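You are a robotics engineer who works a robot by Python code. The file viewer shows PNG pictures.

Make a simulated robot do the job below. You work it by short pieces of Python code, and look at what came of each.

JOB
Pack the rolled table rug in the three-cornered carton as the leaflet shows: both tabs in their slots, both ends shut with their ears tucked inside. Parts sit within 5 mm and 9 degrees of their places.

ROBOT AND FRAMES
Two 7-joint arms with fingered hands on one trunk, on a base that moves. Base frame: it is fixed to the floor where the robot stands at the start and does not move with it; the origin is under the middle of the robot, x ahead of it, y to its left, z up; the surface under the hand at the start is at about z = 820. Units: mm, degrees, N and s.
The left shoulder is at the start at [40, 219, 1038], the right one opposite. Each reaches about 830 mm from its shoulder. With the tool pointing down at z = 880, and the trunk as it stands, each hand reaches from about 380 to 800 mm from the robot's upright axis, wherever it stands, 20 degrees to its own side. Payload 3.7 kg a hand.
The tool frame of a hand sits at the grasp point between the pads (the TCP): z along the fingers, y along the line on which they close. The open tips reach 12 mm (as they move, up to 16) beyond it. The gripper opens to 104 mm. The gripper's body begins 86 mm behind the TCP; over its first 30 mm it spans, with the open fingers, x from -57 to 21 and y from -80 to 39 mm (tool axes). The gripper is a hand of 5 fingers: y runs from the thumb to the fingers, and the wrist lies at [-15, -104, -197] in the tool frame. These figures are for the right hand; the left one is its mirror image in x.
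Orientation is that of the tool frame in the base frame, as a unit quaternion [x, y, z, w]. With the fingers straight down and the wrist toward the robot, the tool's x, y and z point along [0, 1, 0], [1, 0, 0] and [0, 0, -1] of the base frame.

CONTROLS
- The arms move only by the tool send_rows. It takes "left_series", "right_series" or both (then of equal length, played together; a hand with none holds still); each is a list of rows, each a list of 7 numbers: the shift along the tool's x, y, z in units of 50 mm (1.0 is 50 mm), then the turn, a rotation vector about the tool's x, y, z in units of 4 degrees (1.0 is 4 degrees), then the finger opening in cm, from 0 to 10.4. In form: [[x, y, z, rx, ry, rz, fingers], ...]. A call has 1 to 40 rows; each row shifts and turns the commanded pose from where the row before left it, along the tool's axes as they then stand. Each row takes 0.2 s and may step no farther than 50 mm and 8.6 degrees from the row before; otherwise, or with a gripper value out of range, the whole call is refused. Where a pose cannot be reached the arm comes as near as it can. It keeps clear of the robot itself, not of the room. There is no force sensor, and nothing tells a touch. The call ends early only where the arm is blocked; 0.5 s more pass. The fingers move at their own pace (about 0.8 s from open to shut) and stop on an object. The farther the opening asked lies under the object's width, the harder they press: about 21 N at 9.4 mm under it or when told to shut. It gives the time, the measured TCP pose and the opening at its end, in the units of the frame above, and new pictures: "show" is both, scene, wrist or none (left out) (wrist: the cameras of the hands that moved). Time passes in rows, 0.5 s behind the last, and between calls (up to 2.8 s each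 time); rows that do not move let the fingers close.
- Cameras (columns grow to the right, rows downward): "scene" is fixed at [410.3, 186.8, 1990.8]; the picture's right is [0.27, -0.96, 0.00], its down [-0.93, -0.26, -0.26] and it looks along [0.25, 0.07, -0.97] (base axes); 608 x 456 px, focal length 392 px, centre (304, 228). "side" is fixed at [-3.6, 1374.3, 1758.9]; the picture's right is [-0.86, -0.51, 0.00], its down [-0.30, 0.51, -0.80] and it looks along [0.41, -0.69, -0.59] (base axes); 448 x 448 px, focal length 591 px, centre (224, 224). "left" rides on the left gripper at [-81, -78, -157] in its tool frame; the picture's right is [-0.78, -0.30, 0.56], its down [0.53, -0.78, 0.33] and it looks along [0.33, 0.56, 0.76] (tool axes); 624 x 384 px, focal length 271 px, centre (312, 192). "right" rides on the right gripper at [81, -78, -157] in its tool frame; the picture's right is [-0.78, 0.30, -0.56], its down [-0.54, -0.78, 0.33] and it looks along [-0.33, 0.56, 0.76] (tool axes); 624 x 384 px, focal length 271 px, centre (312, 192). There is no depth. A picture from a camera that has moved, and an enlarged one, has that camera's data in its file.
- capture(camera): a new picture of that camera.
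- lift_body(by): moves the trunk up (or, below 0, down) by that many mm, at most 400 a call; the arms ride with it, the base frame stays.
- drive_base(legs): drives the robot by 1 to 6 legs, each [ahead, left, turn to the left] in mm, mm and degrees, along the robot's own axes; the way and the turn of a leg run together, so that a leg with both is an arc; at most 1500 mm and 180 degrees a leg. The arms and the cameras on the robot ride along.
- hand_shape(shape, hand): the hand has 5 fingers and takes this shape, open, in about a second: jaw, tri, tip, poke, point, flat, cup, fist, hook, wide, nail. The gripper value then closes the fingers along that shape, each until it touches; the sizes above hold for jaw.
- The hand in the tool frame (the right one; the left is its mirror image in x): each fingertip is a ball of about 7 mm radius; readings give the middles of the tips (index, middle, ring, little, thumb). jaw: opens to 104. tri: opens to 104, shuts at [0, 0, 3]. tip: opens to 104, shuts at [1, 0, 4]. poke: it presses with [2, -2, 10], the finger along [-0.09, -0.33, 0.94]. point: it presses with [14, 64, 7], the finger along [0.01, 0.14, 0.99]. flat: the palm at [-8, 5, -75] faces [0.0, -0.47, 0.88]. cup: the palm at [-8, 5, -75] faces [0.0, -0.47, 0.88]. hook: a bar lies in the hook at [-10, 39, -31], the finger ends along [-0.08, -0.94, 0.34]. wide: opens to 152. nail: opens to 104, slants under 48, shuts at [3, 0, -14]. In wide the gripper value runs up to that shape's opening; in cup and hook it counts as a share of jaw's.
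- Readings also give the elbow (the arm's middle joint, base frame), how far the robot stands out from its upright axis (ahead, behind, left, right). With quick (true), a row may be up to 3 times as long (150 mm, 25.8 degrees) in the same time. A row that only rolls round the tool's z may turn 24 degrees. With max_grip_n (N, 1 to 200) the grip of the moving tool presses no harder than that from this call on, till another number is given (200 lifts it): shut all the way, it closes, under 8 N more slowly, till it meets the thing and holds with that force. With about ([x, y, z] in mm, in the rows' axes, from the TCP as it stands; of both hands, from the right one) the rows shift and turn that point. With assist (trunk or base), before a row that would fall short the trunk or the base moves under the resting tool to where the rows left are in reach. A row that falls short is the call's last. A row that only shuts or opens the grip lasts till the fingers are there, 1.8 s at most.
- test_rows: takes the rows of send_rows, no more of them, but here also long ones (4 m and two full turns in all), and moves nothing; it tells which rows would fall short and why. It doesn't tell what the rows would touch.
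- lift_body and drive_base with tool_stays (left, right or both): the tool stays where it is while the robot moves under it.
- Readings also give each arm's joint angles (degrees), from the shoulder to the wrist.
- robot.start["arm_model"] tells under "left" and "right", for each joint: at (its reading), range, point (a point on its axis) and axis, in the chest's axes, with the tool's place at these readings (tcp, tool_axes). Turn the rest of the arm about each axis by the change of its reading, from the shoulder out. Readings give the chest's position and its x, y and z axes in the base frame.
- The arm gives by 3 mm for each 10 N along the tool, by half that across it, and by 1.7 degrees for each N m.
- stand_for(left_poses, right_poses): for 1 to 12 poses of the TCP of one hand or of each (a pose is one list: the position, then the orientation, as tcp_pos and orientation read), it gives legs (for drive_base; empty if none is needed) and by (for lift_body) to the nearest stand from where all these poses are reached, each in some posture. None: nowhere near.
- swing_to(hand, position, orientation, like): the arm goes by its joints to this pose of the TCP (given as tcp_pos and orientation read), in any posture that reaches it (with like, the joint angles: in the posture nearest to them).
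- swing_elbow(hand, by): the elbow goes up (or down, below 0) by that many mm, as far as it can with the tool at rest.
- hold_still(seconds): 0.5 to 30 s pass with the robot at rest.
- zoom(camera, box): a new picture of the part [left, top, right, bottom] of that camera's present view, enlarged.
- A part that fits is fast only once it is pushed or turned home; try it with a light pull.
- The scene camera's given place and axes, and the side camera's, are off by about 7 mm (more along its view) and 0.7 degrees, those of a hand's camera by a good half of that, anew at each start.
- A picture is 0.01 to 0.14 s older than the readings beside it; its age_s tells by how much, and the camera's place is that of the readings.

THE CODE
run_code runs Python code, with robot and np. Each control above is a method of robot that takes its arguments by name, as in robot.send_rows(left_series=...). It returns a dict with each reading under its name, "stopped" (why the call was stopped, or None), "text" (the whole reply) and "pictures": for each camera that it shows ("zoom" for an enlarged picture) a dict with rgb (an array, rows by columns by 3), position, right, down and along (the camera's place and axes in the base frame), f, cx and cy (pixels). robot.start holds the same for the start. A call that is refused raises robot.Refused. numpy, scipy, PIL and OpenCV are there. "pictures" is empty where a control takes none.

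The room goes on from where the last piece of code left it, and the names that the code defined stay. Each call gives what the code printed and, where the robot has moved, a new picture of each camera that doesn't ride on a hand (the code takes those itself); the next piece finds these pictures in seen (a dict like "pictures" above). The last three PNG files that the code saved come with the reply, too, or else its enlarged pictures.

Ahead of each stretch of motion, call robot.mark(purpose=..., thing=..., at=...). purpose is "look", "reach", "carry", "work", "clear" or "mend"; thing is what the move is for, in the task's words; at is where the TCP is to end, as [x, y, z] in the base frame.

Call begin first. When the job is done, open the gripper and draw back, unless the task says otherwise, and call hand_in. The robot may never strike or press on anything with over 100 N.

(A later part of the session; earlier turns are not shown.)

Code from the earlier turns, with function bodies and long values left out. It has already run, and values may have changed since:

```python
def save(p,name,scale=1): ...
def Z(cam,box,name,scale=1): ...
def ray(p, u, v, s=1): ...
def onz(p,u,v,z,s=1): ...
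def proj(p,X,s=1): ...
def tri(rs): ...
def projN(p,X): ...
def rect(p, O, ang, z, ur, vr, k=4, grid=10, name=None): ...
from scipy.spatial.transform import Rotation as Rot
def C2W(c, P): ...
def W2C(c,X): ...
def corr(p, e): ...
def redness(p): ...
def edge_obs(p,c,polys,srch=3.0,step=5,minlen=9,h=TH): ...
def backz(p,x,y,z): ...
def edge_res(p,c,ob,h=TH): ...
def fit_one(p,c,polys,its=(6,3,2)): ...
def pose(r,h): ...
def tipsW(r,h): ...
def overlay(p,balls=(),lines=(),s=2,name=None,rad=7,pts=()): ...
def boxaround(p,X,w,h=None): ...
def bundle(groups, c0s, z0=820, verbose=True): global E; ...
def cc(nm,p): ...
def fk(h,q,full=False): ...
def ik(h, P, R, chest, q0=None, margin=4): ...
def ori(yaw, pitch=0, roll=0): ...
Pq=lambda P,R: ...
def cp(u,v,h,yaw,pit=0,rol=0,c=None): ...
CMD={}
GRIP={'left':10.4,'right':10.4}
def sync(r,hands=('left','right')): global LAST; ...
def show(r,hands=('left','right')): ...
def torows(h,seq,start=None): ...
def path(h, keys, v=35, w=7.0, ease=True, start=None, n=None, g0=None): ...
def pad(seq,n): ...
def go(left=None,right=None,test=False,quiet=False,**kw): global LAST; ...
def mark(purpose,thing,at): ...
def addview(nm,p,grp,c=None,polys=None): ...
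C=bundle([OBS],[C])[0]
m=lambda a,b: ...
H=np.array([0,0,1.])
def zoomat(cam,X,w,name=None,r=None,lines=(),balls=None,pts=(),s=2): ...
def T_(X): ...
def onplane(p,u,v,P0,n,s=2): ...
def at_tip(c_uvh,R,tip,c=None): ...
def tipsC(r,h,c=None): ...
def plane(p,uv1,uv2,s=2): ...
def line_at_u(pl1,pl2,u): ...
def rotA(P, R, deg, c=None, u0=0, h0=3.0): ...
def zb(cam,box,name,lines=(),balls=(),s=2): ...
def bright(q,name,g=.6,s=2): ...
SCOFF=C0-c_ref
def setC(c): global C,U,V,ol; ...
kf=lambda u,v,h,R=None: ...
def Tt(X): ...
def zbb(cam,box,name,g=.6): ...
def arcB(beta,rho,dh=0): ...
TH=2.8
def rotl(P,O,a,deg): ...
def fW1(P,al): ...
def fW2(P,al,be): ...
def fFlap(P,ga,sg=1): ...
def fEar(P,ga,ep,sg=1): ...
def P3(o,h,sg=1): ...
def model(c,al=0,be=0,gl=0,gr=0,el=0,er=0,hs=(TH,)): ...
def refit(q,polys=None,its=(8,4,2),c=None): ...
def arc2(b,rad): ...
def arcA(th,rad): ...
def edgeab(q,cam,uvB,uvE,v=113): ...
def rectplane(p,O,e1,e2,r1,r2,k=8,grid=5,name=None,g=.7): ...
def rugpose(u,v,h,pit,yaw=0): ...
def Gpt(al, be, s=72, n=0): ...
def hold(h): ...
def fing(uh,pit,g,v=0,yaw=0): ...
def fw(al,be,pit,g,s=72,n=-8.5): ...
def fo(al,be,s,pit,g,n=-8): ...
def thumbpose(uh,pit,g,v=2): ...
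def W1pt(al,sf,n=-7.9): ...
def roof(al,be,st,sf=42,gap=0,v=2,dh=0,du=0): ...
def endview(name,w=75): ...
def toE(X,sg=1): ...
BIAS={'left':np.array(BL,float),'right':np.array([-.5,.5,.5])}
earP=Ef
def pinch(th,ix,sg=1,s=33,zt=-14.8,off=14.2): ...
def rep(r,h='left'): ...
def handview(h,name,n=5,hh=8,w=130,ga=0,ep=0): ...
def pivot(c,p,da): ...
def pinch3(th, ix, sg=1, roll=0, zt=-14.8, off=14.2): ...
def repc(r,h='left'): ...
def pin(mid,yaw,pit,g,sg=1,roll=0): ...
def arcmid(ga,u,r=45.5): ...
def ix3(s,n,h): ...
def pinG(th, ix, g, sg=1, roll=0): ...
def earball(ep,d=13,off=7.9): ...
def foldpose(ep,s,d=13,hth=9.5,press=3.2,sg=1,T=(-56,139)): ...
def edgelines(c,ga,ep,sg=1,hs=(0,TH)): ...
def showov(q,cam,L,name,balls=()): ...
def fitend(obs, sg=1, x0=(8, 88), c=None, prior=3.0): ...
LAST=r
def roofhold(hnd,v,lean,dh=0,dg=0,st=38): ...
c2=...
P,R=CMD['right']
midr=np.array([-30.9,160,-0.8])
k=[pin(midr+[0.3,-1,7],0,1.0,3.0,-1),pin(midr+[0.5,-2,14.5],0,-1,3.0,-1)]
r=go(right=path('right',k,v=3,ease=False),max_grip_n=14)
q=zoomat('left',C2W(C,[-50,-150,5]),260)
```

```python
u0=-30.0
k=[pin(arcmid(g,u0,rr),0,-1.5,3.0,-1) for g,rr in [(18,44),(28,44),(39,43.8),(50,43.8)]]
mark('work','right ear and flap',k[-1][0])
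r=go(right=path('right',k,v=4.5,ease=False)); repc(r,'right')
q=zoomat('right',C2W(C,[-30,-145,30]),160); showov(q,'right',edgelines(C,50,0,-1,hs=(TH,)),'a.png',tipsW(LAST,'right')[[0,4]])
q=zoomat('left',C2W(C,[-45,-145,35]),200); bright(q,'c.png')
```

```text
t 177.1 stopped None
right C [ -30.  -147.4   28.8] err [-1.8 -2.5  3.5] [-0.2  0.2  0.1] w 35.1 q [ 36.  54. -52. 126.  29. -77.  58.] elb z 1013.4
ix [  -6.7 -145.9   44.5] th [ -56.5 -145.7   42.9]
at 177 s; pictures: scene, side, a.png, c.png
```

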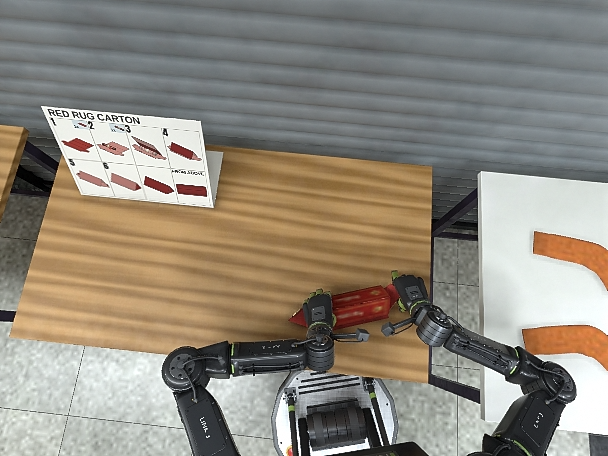

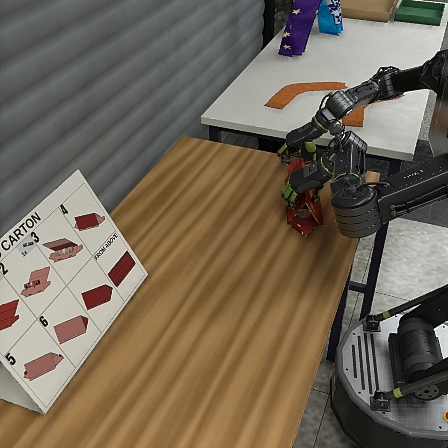

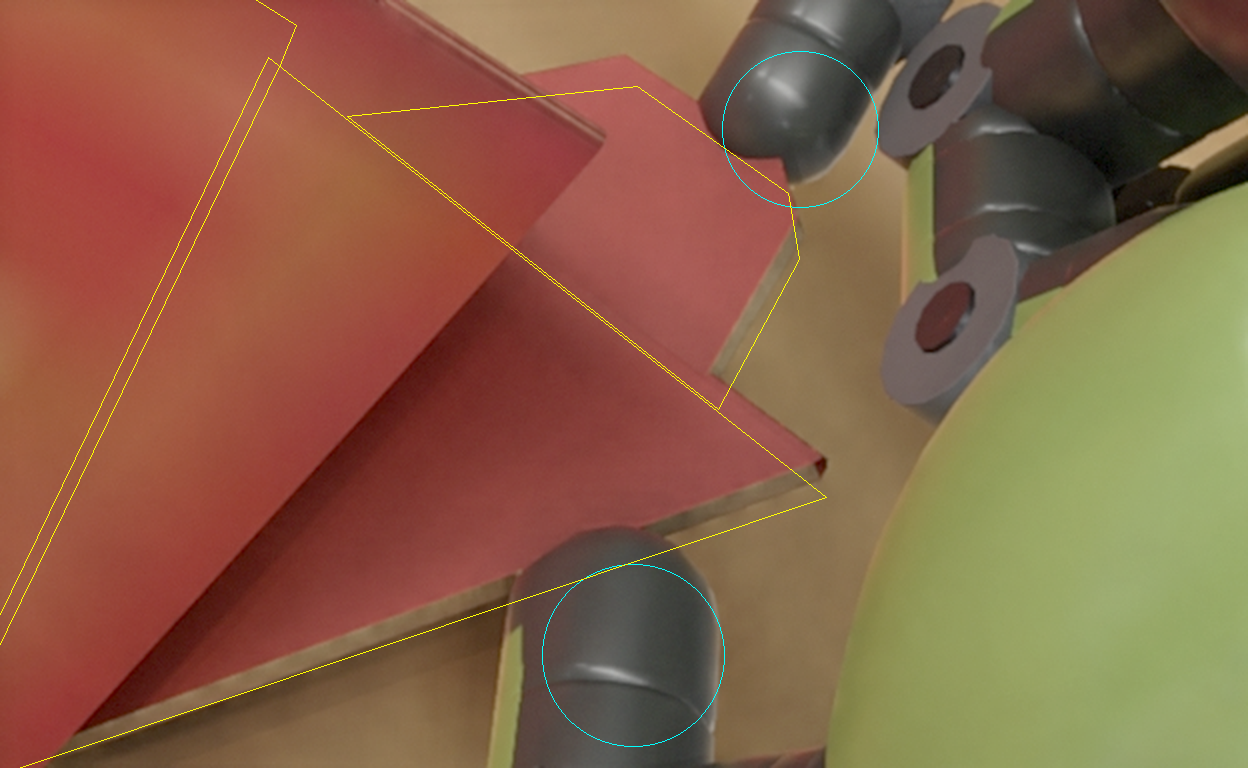

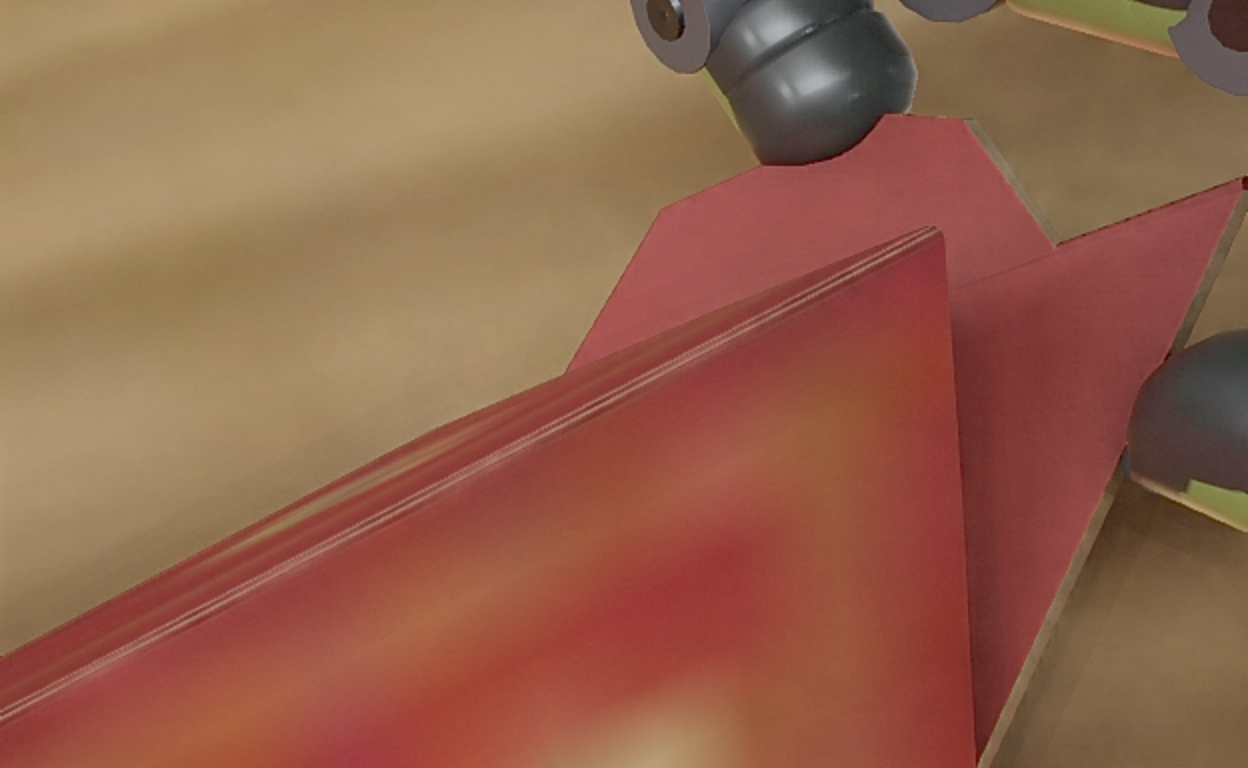

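```python
k0=pin(arcmid(41,u0,46),0,-1,3.0,-1); k1=pin(arcmid(37,u0+1,49)+[0,0,1],3,2,4.7,-1)
k=[pinch3((-58,146,30),ix3(30,30,22),-1),pinch3((-55,141,22),ix3(28,28.5,8.5),-1),pinch3((-56,139,20.5),ix3(28,16.5,8),-1)]
k[0]=(k[0][0],k[0][1],4.7); k[1]=(k[1][0],k[1][1],4.7)
seq=path('right',[k0],n=2,ease=False)+path('right',[k1],n=2,ease=False,start=k0[:2],g0=3.0)+[k1]+path('right',k,v=6,w=5,start=k1[:2],g0=4.7)
mark('reach','right ear',k[-1][0])
r=go(right=seq,max_grip_n=12); repc(r,'right')
q=zoomat('right',C2W(C,[-28,-150,12]),160); showov(q,'right',edgelines(C,20,0,-1,hs=(TH,)),'a.png',tipsW(LAST,'right')[[0,4]])
q=zoomat('left',C2W(C,[-35,-150,15]),220); bright(q,'c.png')
```

```text
t 180.5 stopped None
right C [ -34.7 -149.4    0.3] err [ 0.1 -0.6  0.7] [-0.3 -0.4 -0.5] w 34.7 q [ 39.  46. -52. 115.  37. -93.  68.] elb z 995.9
ix [  -8.8 -156.4    8.4] th [ -48.3 -143.9   21.1]
at 181 s; pictures: scene, side, a.png, c.png
```

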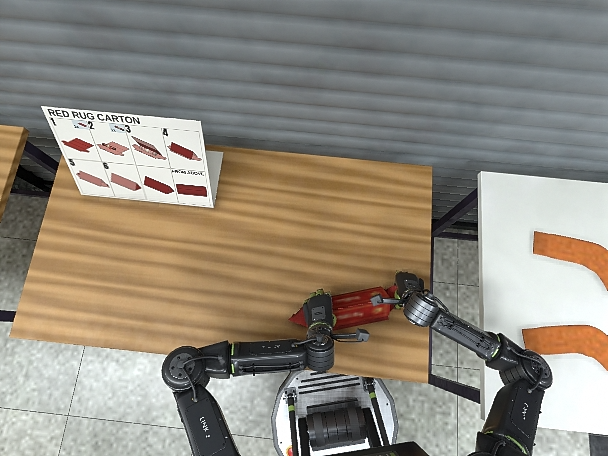

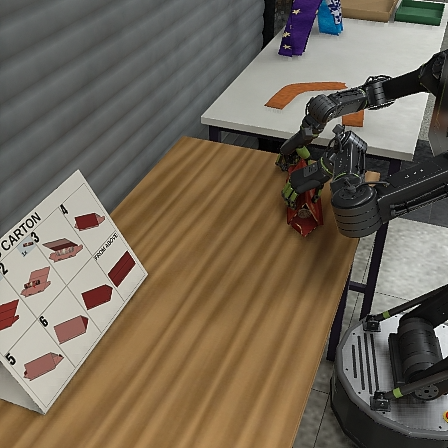

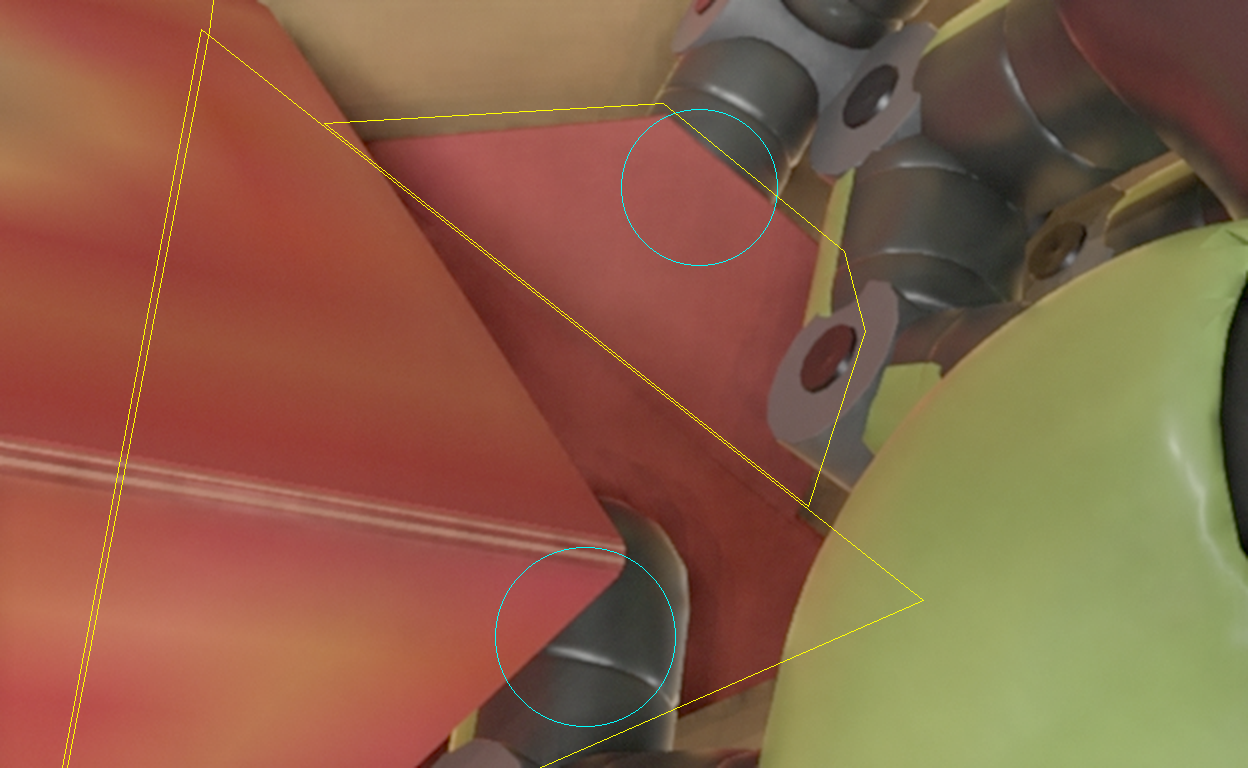

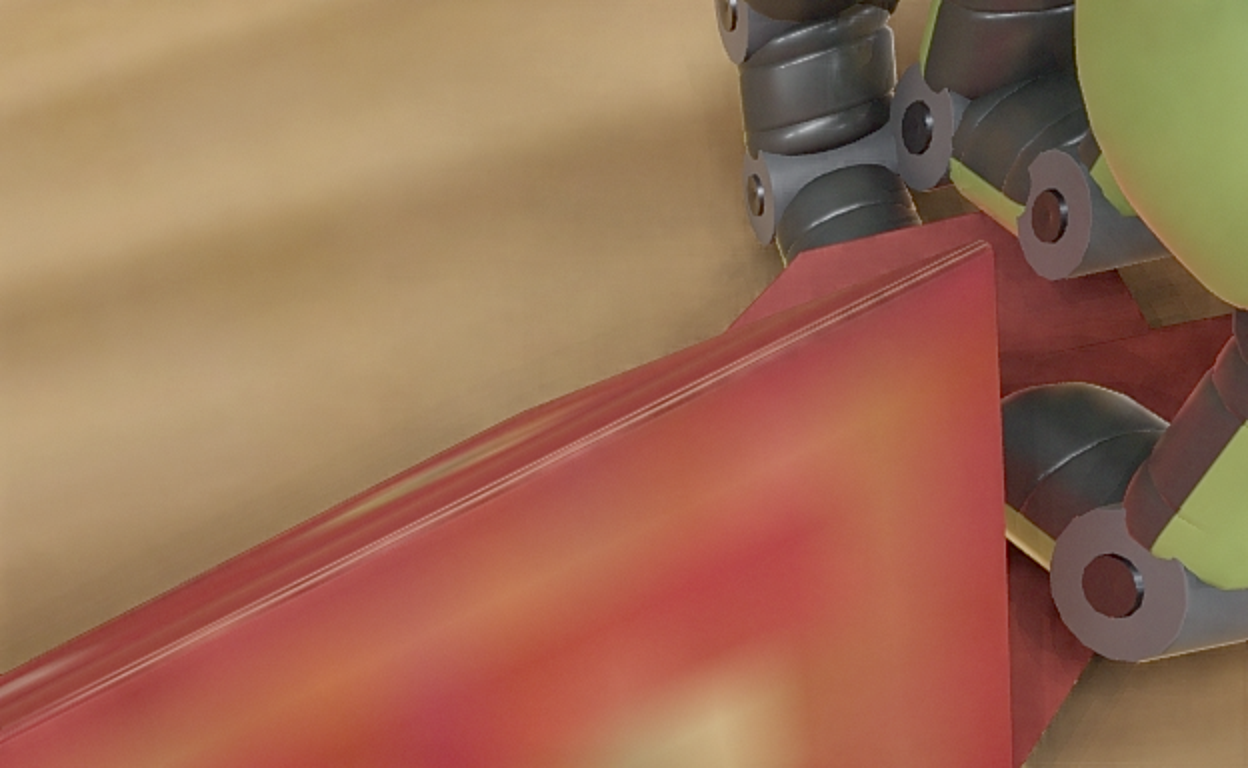

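```python
def rf(name=None,gl=9,gr=0,el=85,er=0,polys=None):
    q2=robot.zoom(camera='scene',box=[282,256,412,354])['pictures']['zoom']
    c2=refit(q2,polys or [[(-96,40),(-96,-110.4),(-85,-110.4)],[(-70,128),(-45,171)]],its=(5,3,2)); print(W2C(C,C2W(c2,[-42,110,0])),W2C(C,C2W(c2,[-42,-160,0])))
    if name: showov(q2,'scene',model(c2-SCOFF,119.2,120,gl=gl,el=el,gr=gr,er=er),name)
    return c2
c2=rf('a.png',gr=18); show(LAST,['left'])
```

```text
fit [551.39, 105.09, 26.5, 821.69] 40 0.17
[-42.1 110.6   0. ] [ -45.7 -159.4    0. ]
t 180.5 stopped None
left C [-41.7  53.3  44.8] err [-0.1 -2.3  4.8] [ 0.1 -0.3  0.1] w 39.9 q [ 73.  26. -94. 119.  35. -83. 104.] elb z 1080.6
at 181 s; pictures: a.png
```

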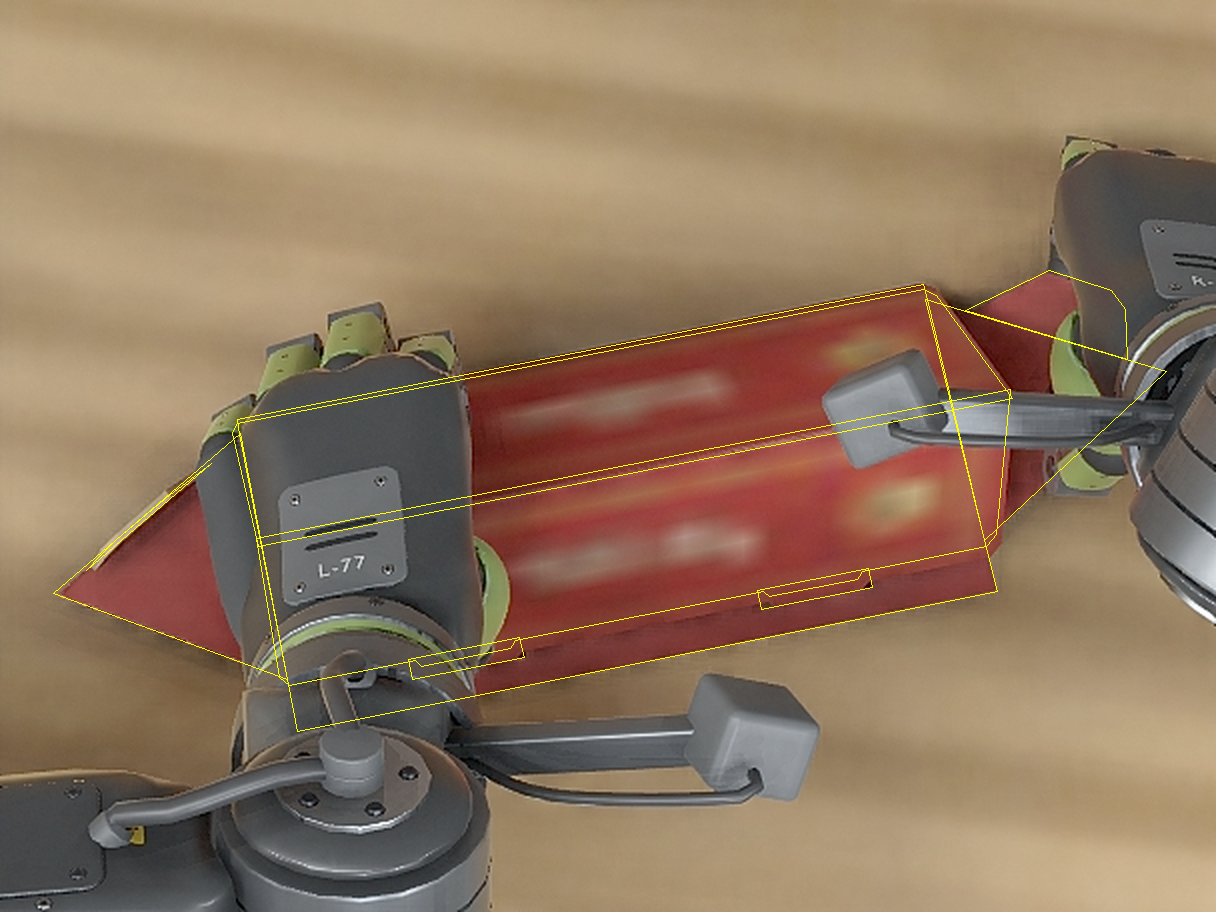

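```python
setC(c2); BIAS['right']=np.array([-1.0,1.0,0.3])
Pl,Rl=CMD['left']
g=GRIP['right']; T=(-57.5,138.5)
k=[pinG((-56,139,15),ix3(28,18,6.5),g,-1),pinG((-56,139,9.5),ix3(28,16.5,5.8),g,-1),pinG((-56,139,5),ix3(28,15.3,4.2),g,-1)]
k2=[foldpose(e,s,d=d,hth=ht,press=p,T=T,sg=-1) for e,s,d,ht,p in [(72,28.5,14,9.5,5),(90,29.5,14,9.5,5.5),(106,30,14,10,6)]]
print([round(float(x[2]),2) for x in k+k2])
mark('work','right ear',k2[-1][0])
r=go(right=path('right',k,v=3,w=3.5,ease=False)+k2,left=path('left',[(Pl-4*H,Rl,GRIP['left'])],n=2,ease=False),max_grip_n=15); repc(r,'right'); print(toE(tipsC(r,'right'),-1)[[0,4]])
c2=rf('a.png',gr=0,er=105)
q=zoomat('right',C2W(C,[-32,-152,12]),150); bright(q,'b.png')
q=zoomat('left',C2W(C,[-35,-150,15]),220); bright(q,'c.png')
```

```text
[3.6, 3.6, 3.6, 3.14, 2.77, 2.37]
t 182.7 stopped None
left C [-41.7  51.5  44.7] err [-0.3 -3.8  8.7] [-0.1 -0.4 -0.3] w 40.8 q [ 73.  26. -94. 119.  35. -82. 104.] elb z 1080.5
right C [ -35.6 -147.7   -3.3] err [ 1.  -0.2  4. ] [ 0.4  0.1 -0.2] w 17.0 q [ 30.  49. -61. 127.   2. -88.  82.] elb z 981.9
ix [ -21.6 -150.1   14.1] th [ -47.5 -140.6   12.4]
[[ 29.9   4.1  14.1]
 [ 34.2 -23.1  12.4]]
fit [550.89, 104.07, 25.89, 821.69] 40 0.18
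[-41.7 109.8   0. ] [ -44.6 -160.2    0. ]
at 183 s; pictures: scene, side, a.png, b.png, c.png
```

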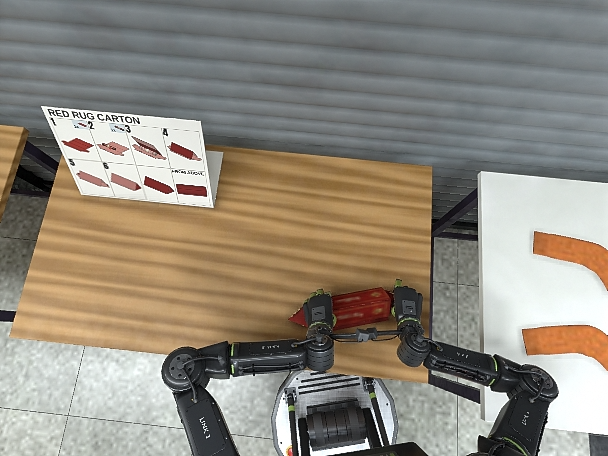

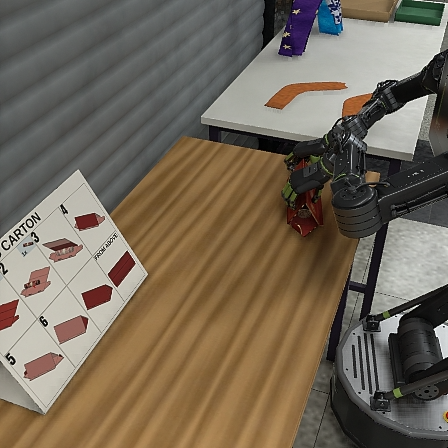

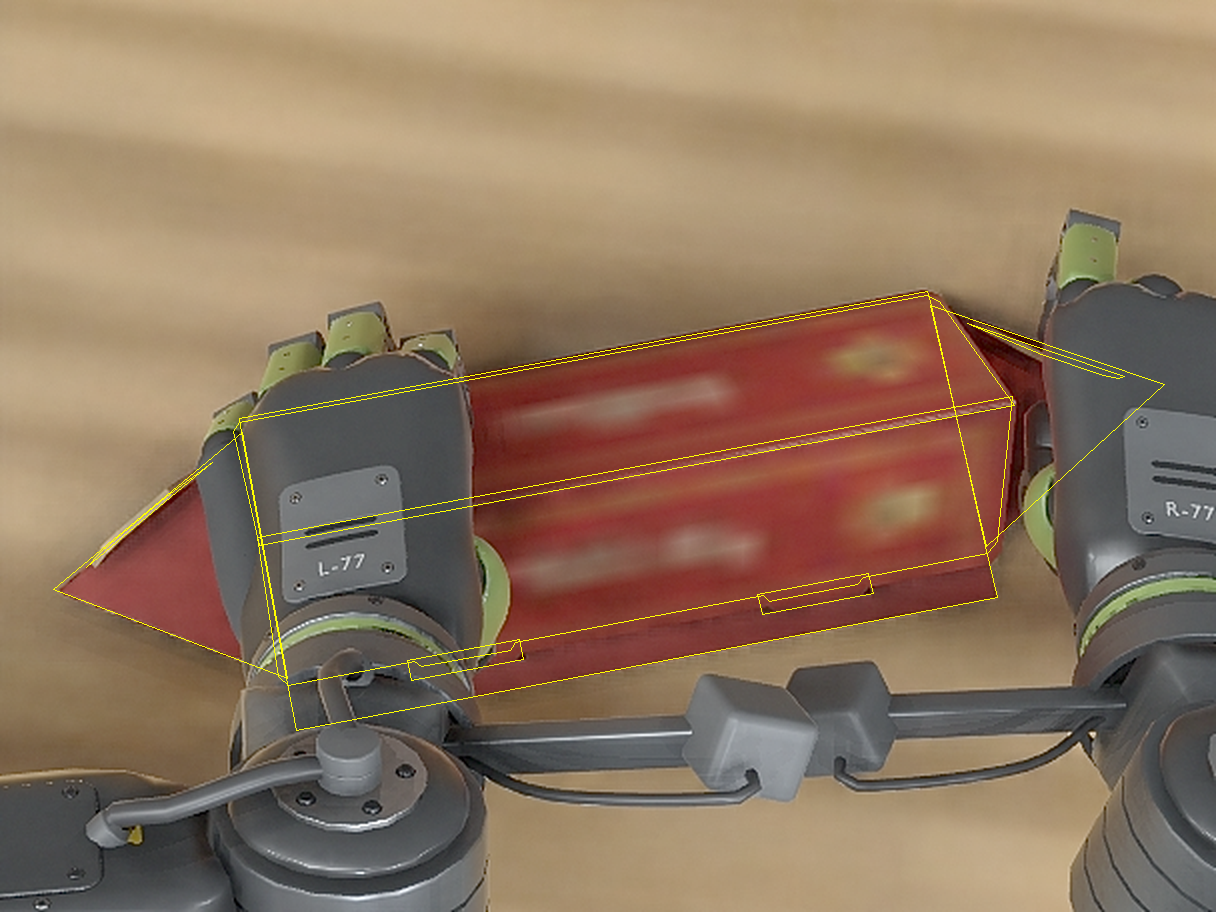

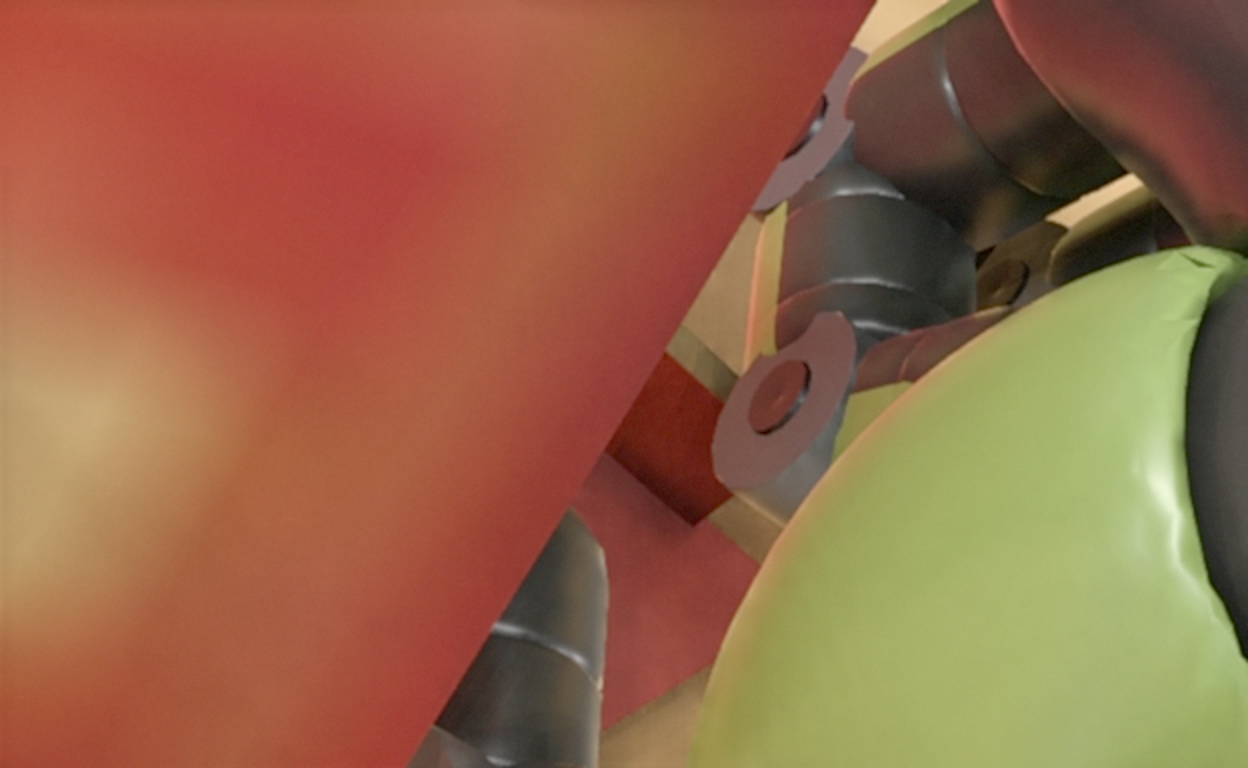

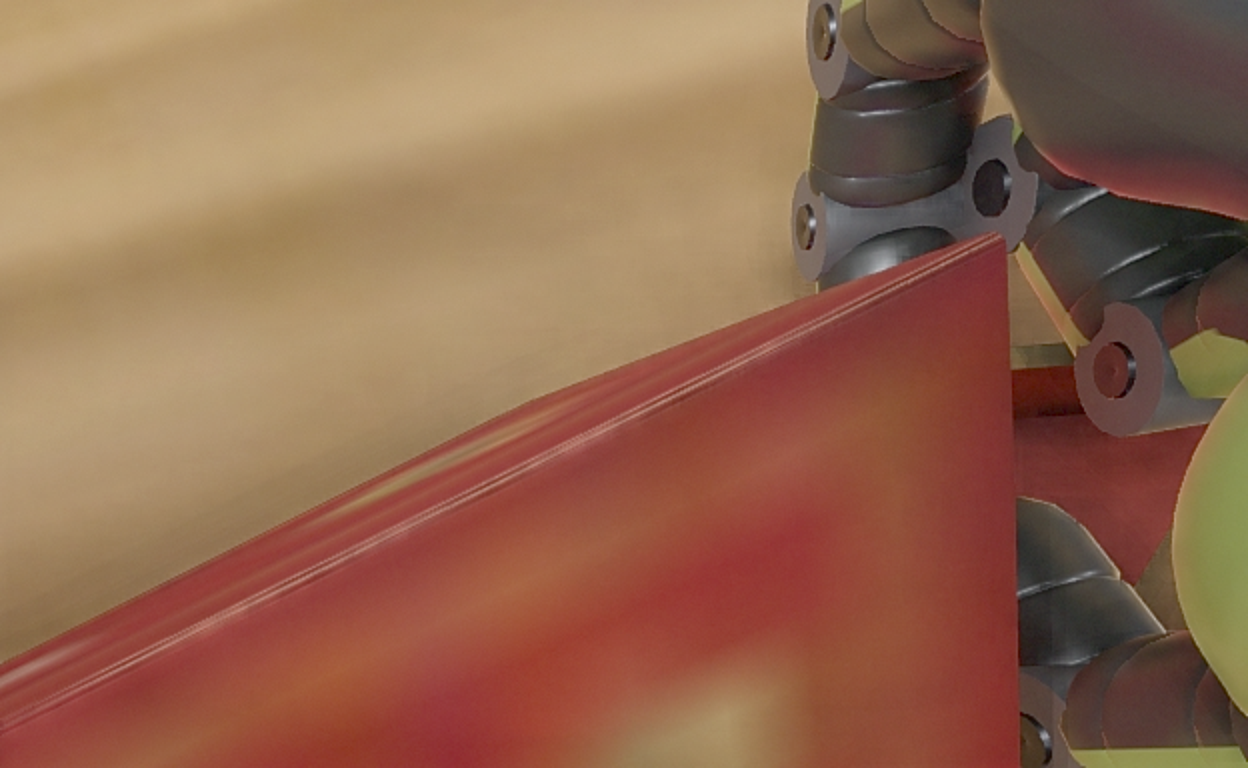

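```python
setC(c2); P,R=pose(LAST,'right'); tt=(tipsW(LAST,'right')-P)@R; print(tt[[0,4]], toE(tipsC(LAST,'right'),-1)[[0,4]])
BIAS['right']=np.array([-0.3,0.5,0.5])
Rc=CMD['right'][1]; g=GRIP['right']
def ixpose(s,n,h,R,tip,g,sg=-1): return C2W(C,earP(s,n,h,sg)-BIAS['left' if sg>0 else 'right'])-R@tip,R,g
k=[ixpose(30,n,h,Rc,tt[0],g) for n,h in [(3.5,15.8),(0,16.5),(-3.5,15.8),(-6.3,14.2),(-8.0,12.3)]]
mark('work','right ear',k[-1][0])
r=go(right=k); repc(r,'right'); print(toE(tipsC(r,'right'),-1)[[0,4]])
c2=rf('a.png',gr=0,er=160)
q=zoomat('right',C2W(C,[-38,-152,8]),130); bright(q,'b.png')
q=zoomat('left',C2W(C,[-40,-150,10]),220); bright(q,'c.png')
```

```text
[[  2.2  17.  -14.5]
 [  3.1 -10.4 -17.9]] [[ 28.2   6.1  14.1]
 [ 32.9 -21.1  12.4]]
t 184.6 stopped None
right C [ -45.8 -143.4   -2.3] err [ 0.5 -0.5  3.3] [ 0.3  0.1 -0.2] w 26.5 q [ 29.  49. -61. 130.   0. -90.  82.] elb z 976.9
ix [ -27.7 -146.7   15.3] th [ -66.  -135.1    9.8]
[[ 29.8  -2.8  15.3]
 [ 38.4 -41.9   9.8]]
fit [550.41, 102.9, 25.19, 821.69] 40 0.16
[-41.6 109.7   0. ] [ -44.9 -160.3    0. ]
at 185 s; pictures: scene, side, a.png, b.png, c.png
```

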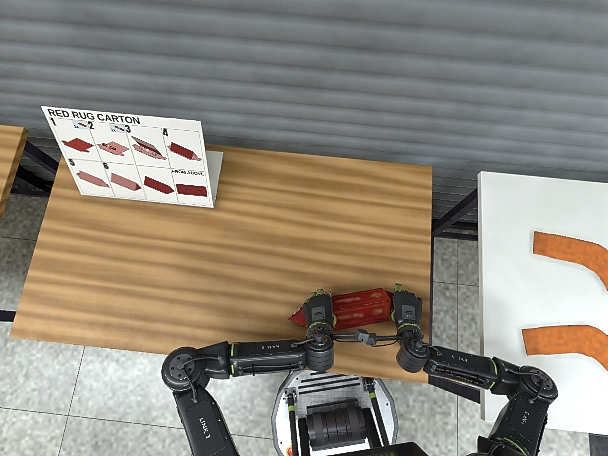

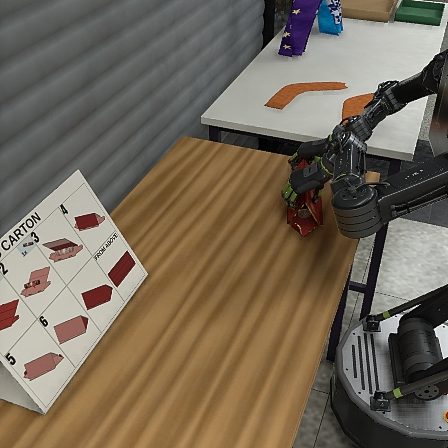

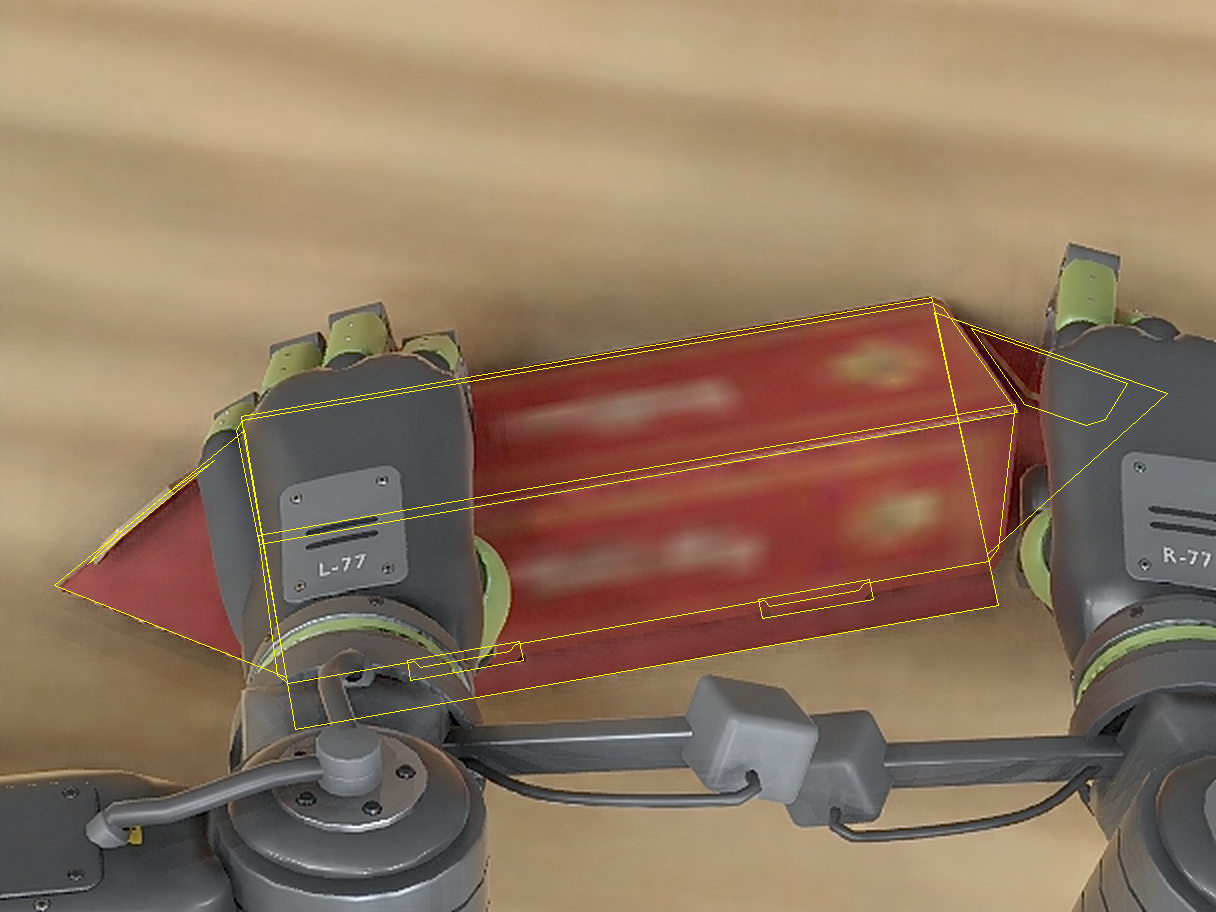

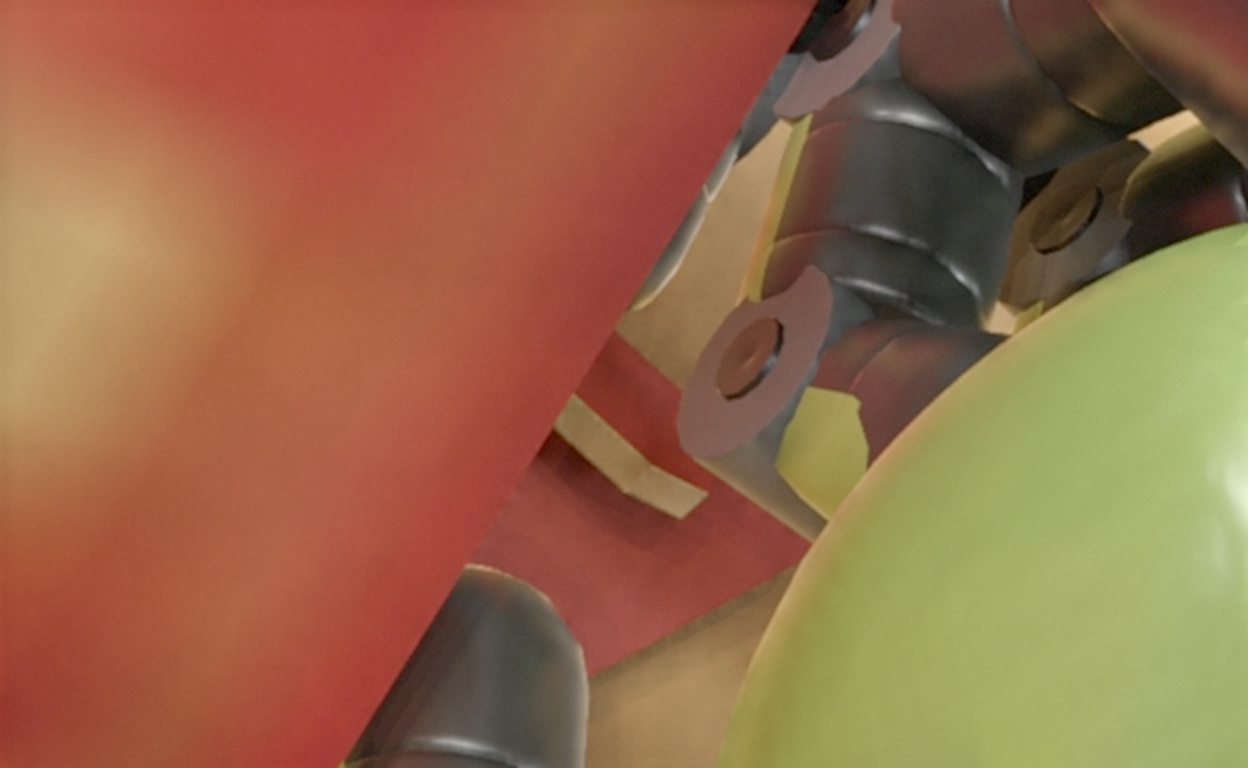

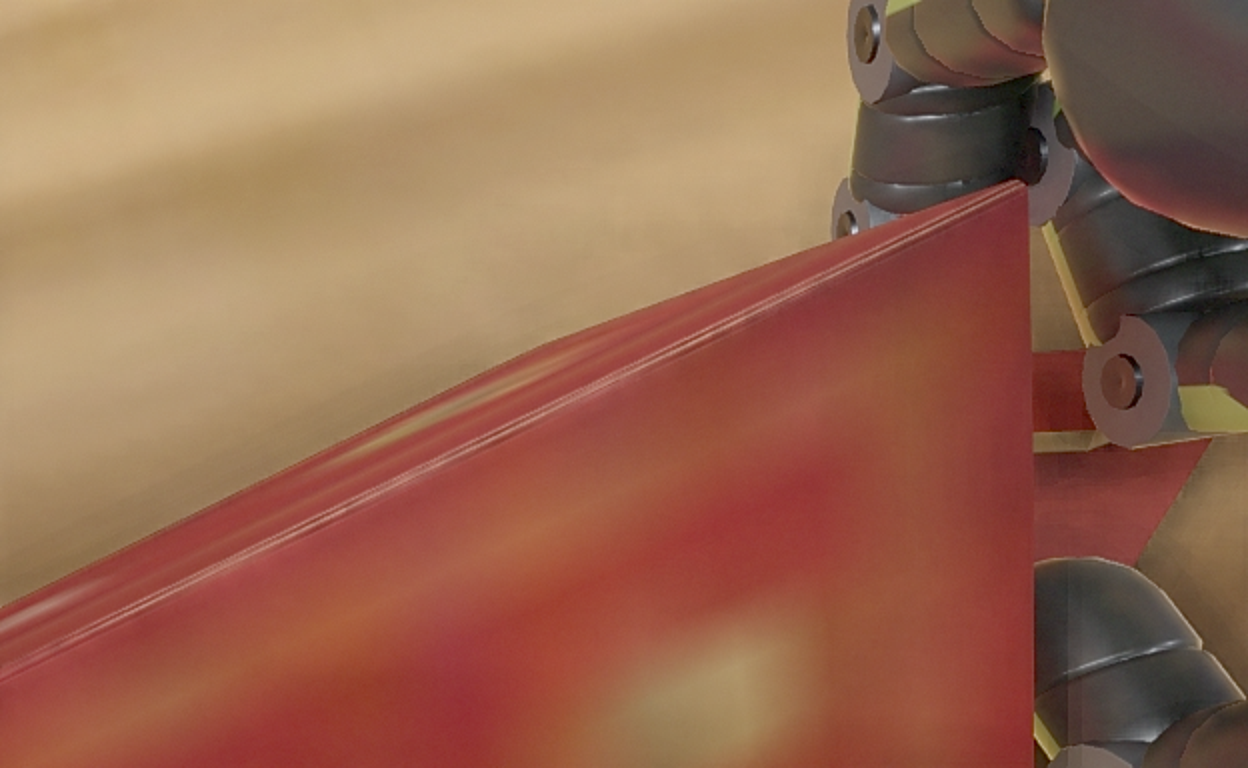

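```python
setC(c2); P,R=pose(LAST,'right'); tt=(tipsW(LAST,'right')-P)@R; print(tt[[0,4]], toE(tipsC(LAST,'right'),-1)[[0,4]])
R2=Rc@Rot.from_euler('x',3.5,degrees=True).as_matrix(); R3=Rc@Rot.from_euler('x',7,degrees=True).as_matrix()
k=[ixpose(29,-2.2,13.5,R2,tt[0],g),ixpose(29,-3.6,11.6,R3,tt[0],g)]
mark('work','right ear',k[-1][0])
r=go(right=k); repc(r,'right'); print(toE(tipsC(r,'right'),-1)[[0,4]])
c2=rf()
q=zoomat('right',C2W(C,[-38,-152,8]),130); showov(q,'right',edgelines(c2,0,160,-1,hs=(0,)),'a.png'); bright(q,'b.png')
q=zoomat('left',C2W(C,[-40,-150,10]),220); bright(q,'c.png')
```

```text
[[  2.4  21.2 -13.9]
 [  1.8 -19.2 -15.9]] [[ 28.1  -0.7  15.3]
 [ 37.1 -39.7   9.8]]
t 185.9 stopped None
right C [ -49.2 -140.9   -3.3] err [-2.   0.9  0.8] [ 0.2 -0.  -0.1] w 23.4 q [ 30.  48. -58. 129.  11. -91.  79.] elb z 983.6
ix [ -31.7 -142.8   11.6] th [ -68.8 -131.2   10.7]
[[ 28.4  -8.2  11.6]
 [ 36.4 -46.2  10.7]]
fit [550.44, 102.93, 25.24, 821.69] 40 0.17
[-42. 110.   0.] [ -41.8 -160.     0. ]
at 186 s; pictures: scene, side, a.png, b.png, c.png
```

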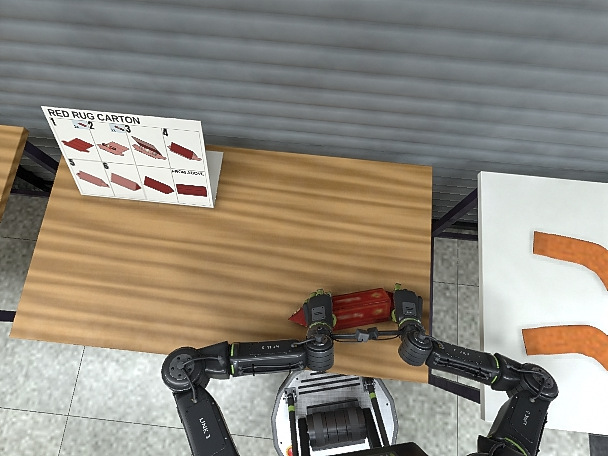

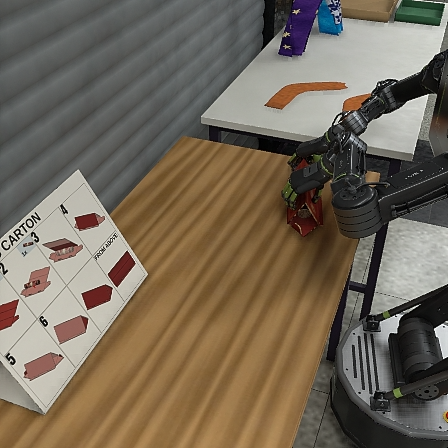

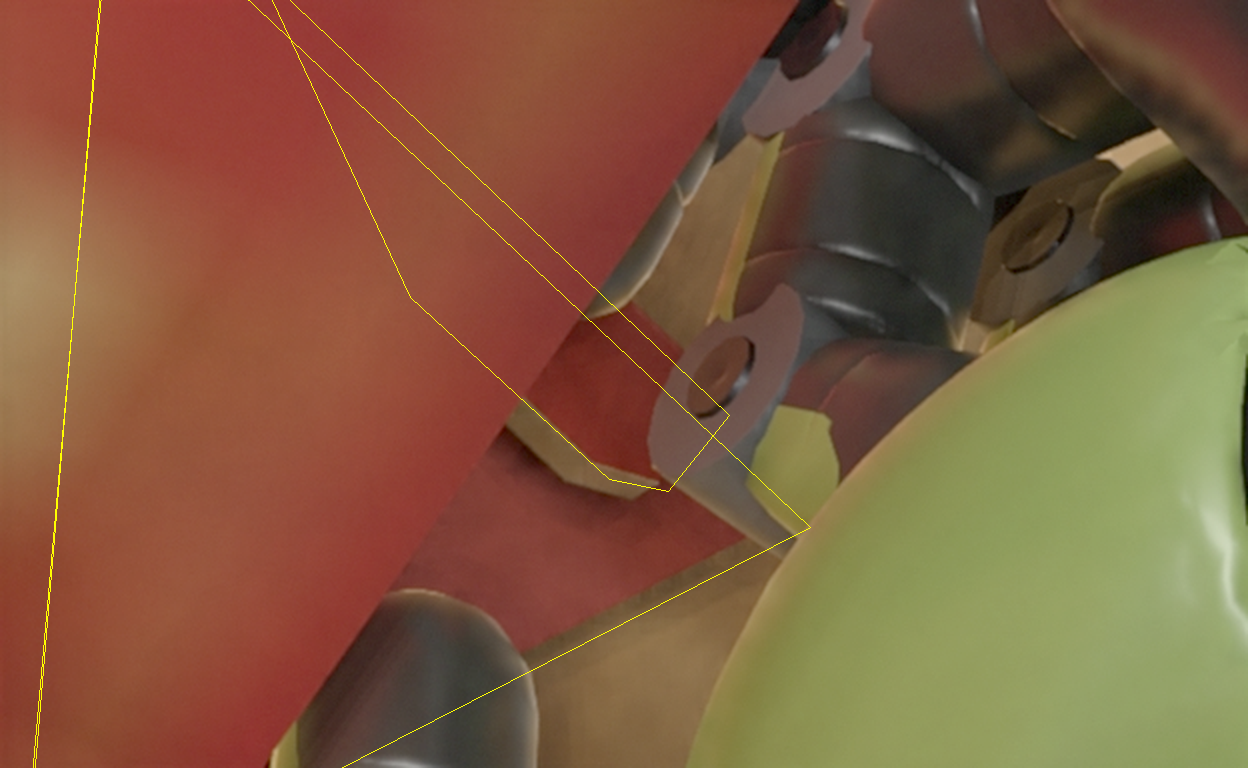

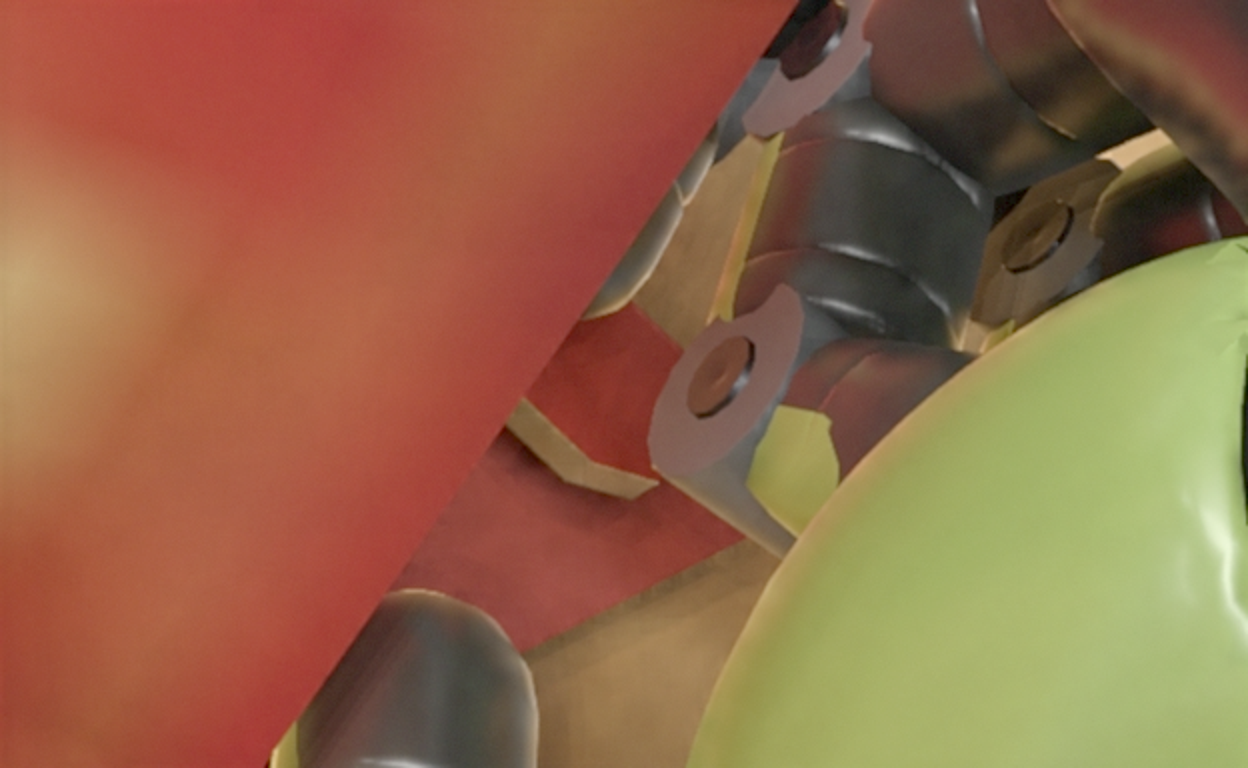

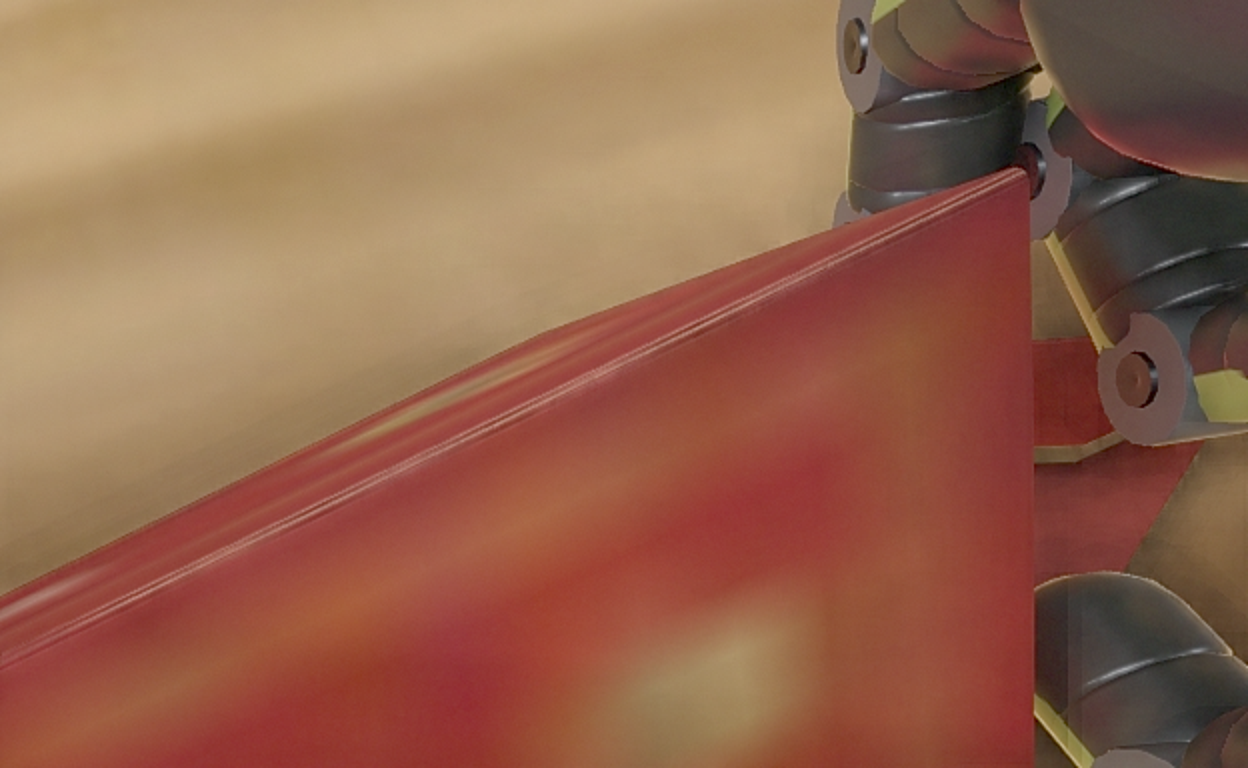

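```python
setC(c2); BIAS['right']=np.array([-1.2,1.0,0.5])
k=[ixpose(29,0,18,R3,tt[0],2.7),pinch3((-57,143,24),ix3(32,9,27),-1),pinch3((-65,158,41),(-10,161,42),-1,roll=5),(C2W(C,[-42,-166,31]),ori(C[2]-2,0,10),8.0)]
mark('clear','right ear',k[-1][0])
r=go(right=path('right',k,v=9,w=6),max_grip_n=10)
r=robot.hand_shape(shape='tip',hand='right'); LAST=r; GRIP['right']=10.4
P,R=pose(LAST,'right'); print((tipsW(LAST,'right')-P)@R)
c2=rf('a.png',gr=9,er=90)
q=zoomat('right',C2W(C,[-38,-148,12]),150); showov(q,'right',edgelines(c2,9,90,-1,hs=(TH,)),'b.png'); qr=q; bright(q,'c.png')
```

```text
t 188.2 stopped None
right C [ -43.8 -165.4   32.6] err [-1.9 -0.3  1.6] [0.1 0.2 0.2] w 75.2 q [ 31.  65. -49. 128.  36. -64.  65.] elb z 1047.8
[[  0.6  57.1   3.2]
 [ -9.   -4.5 -47. ]
 [-24.7  -7.1 -55.5]
 [-36.3  -7.6 -61.4]
 [ -0.2 -59.3   0.7]]
fit [550.81, 103.04, 25.4, 821.69] 40 0.13
[-41.9 109.8   0. ] [ -41.1 -160.2    0. ]
at 189 s; pictures: scene, side, a.png, b.png, c.png
```

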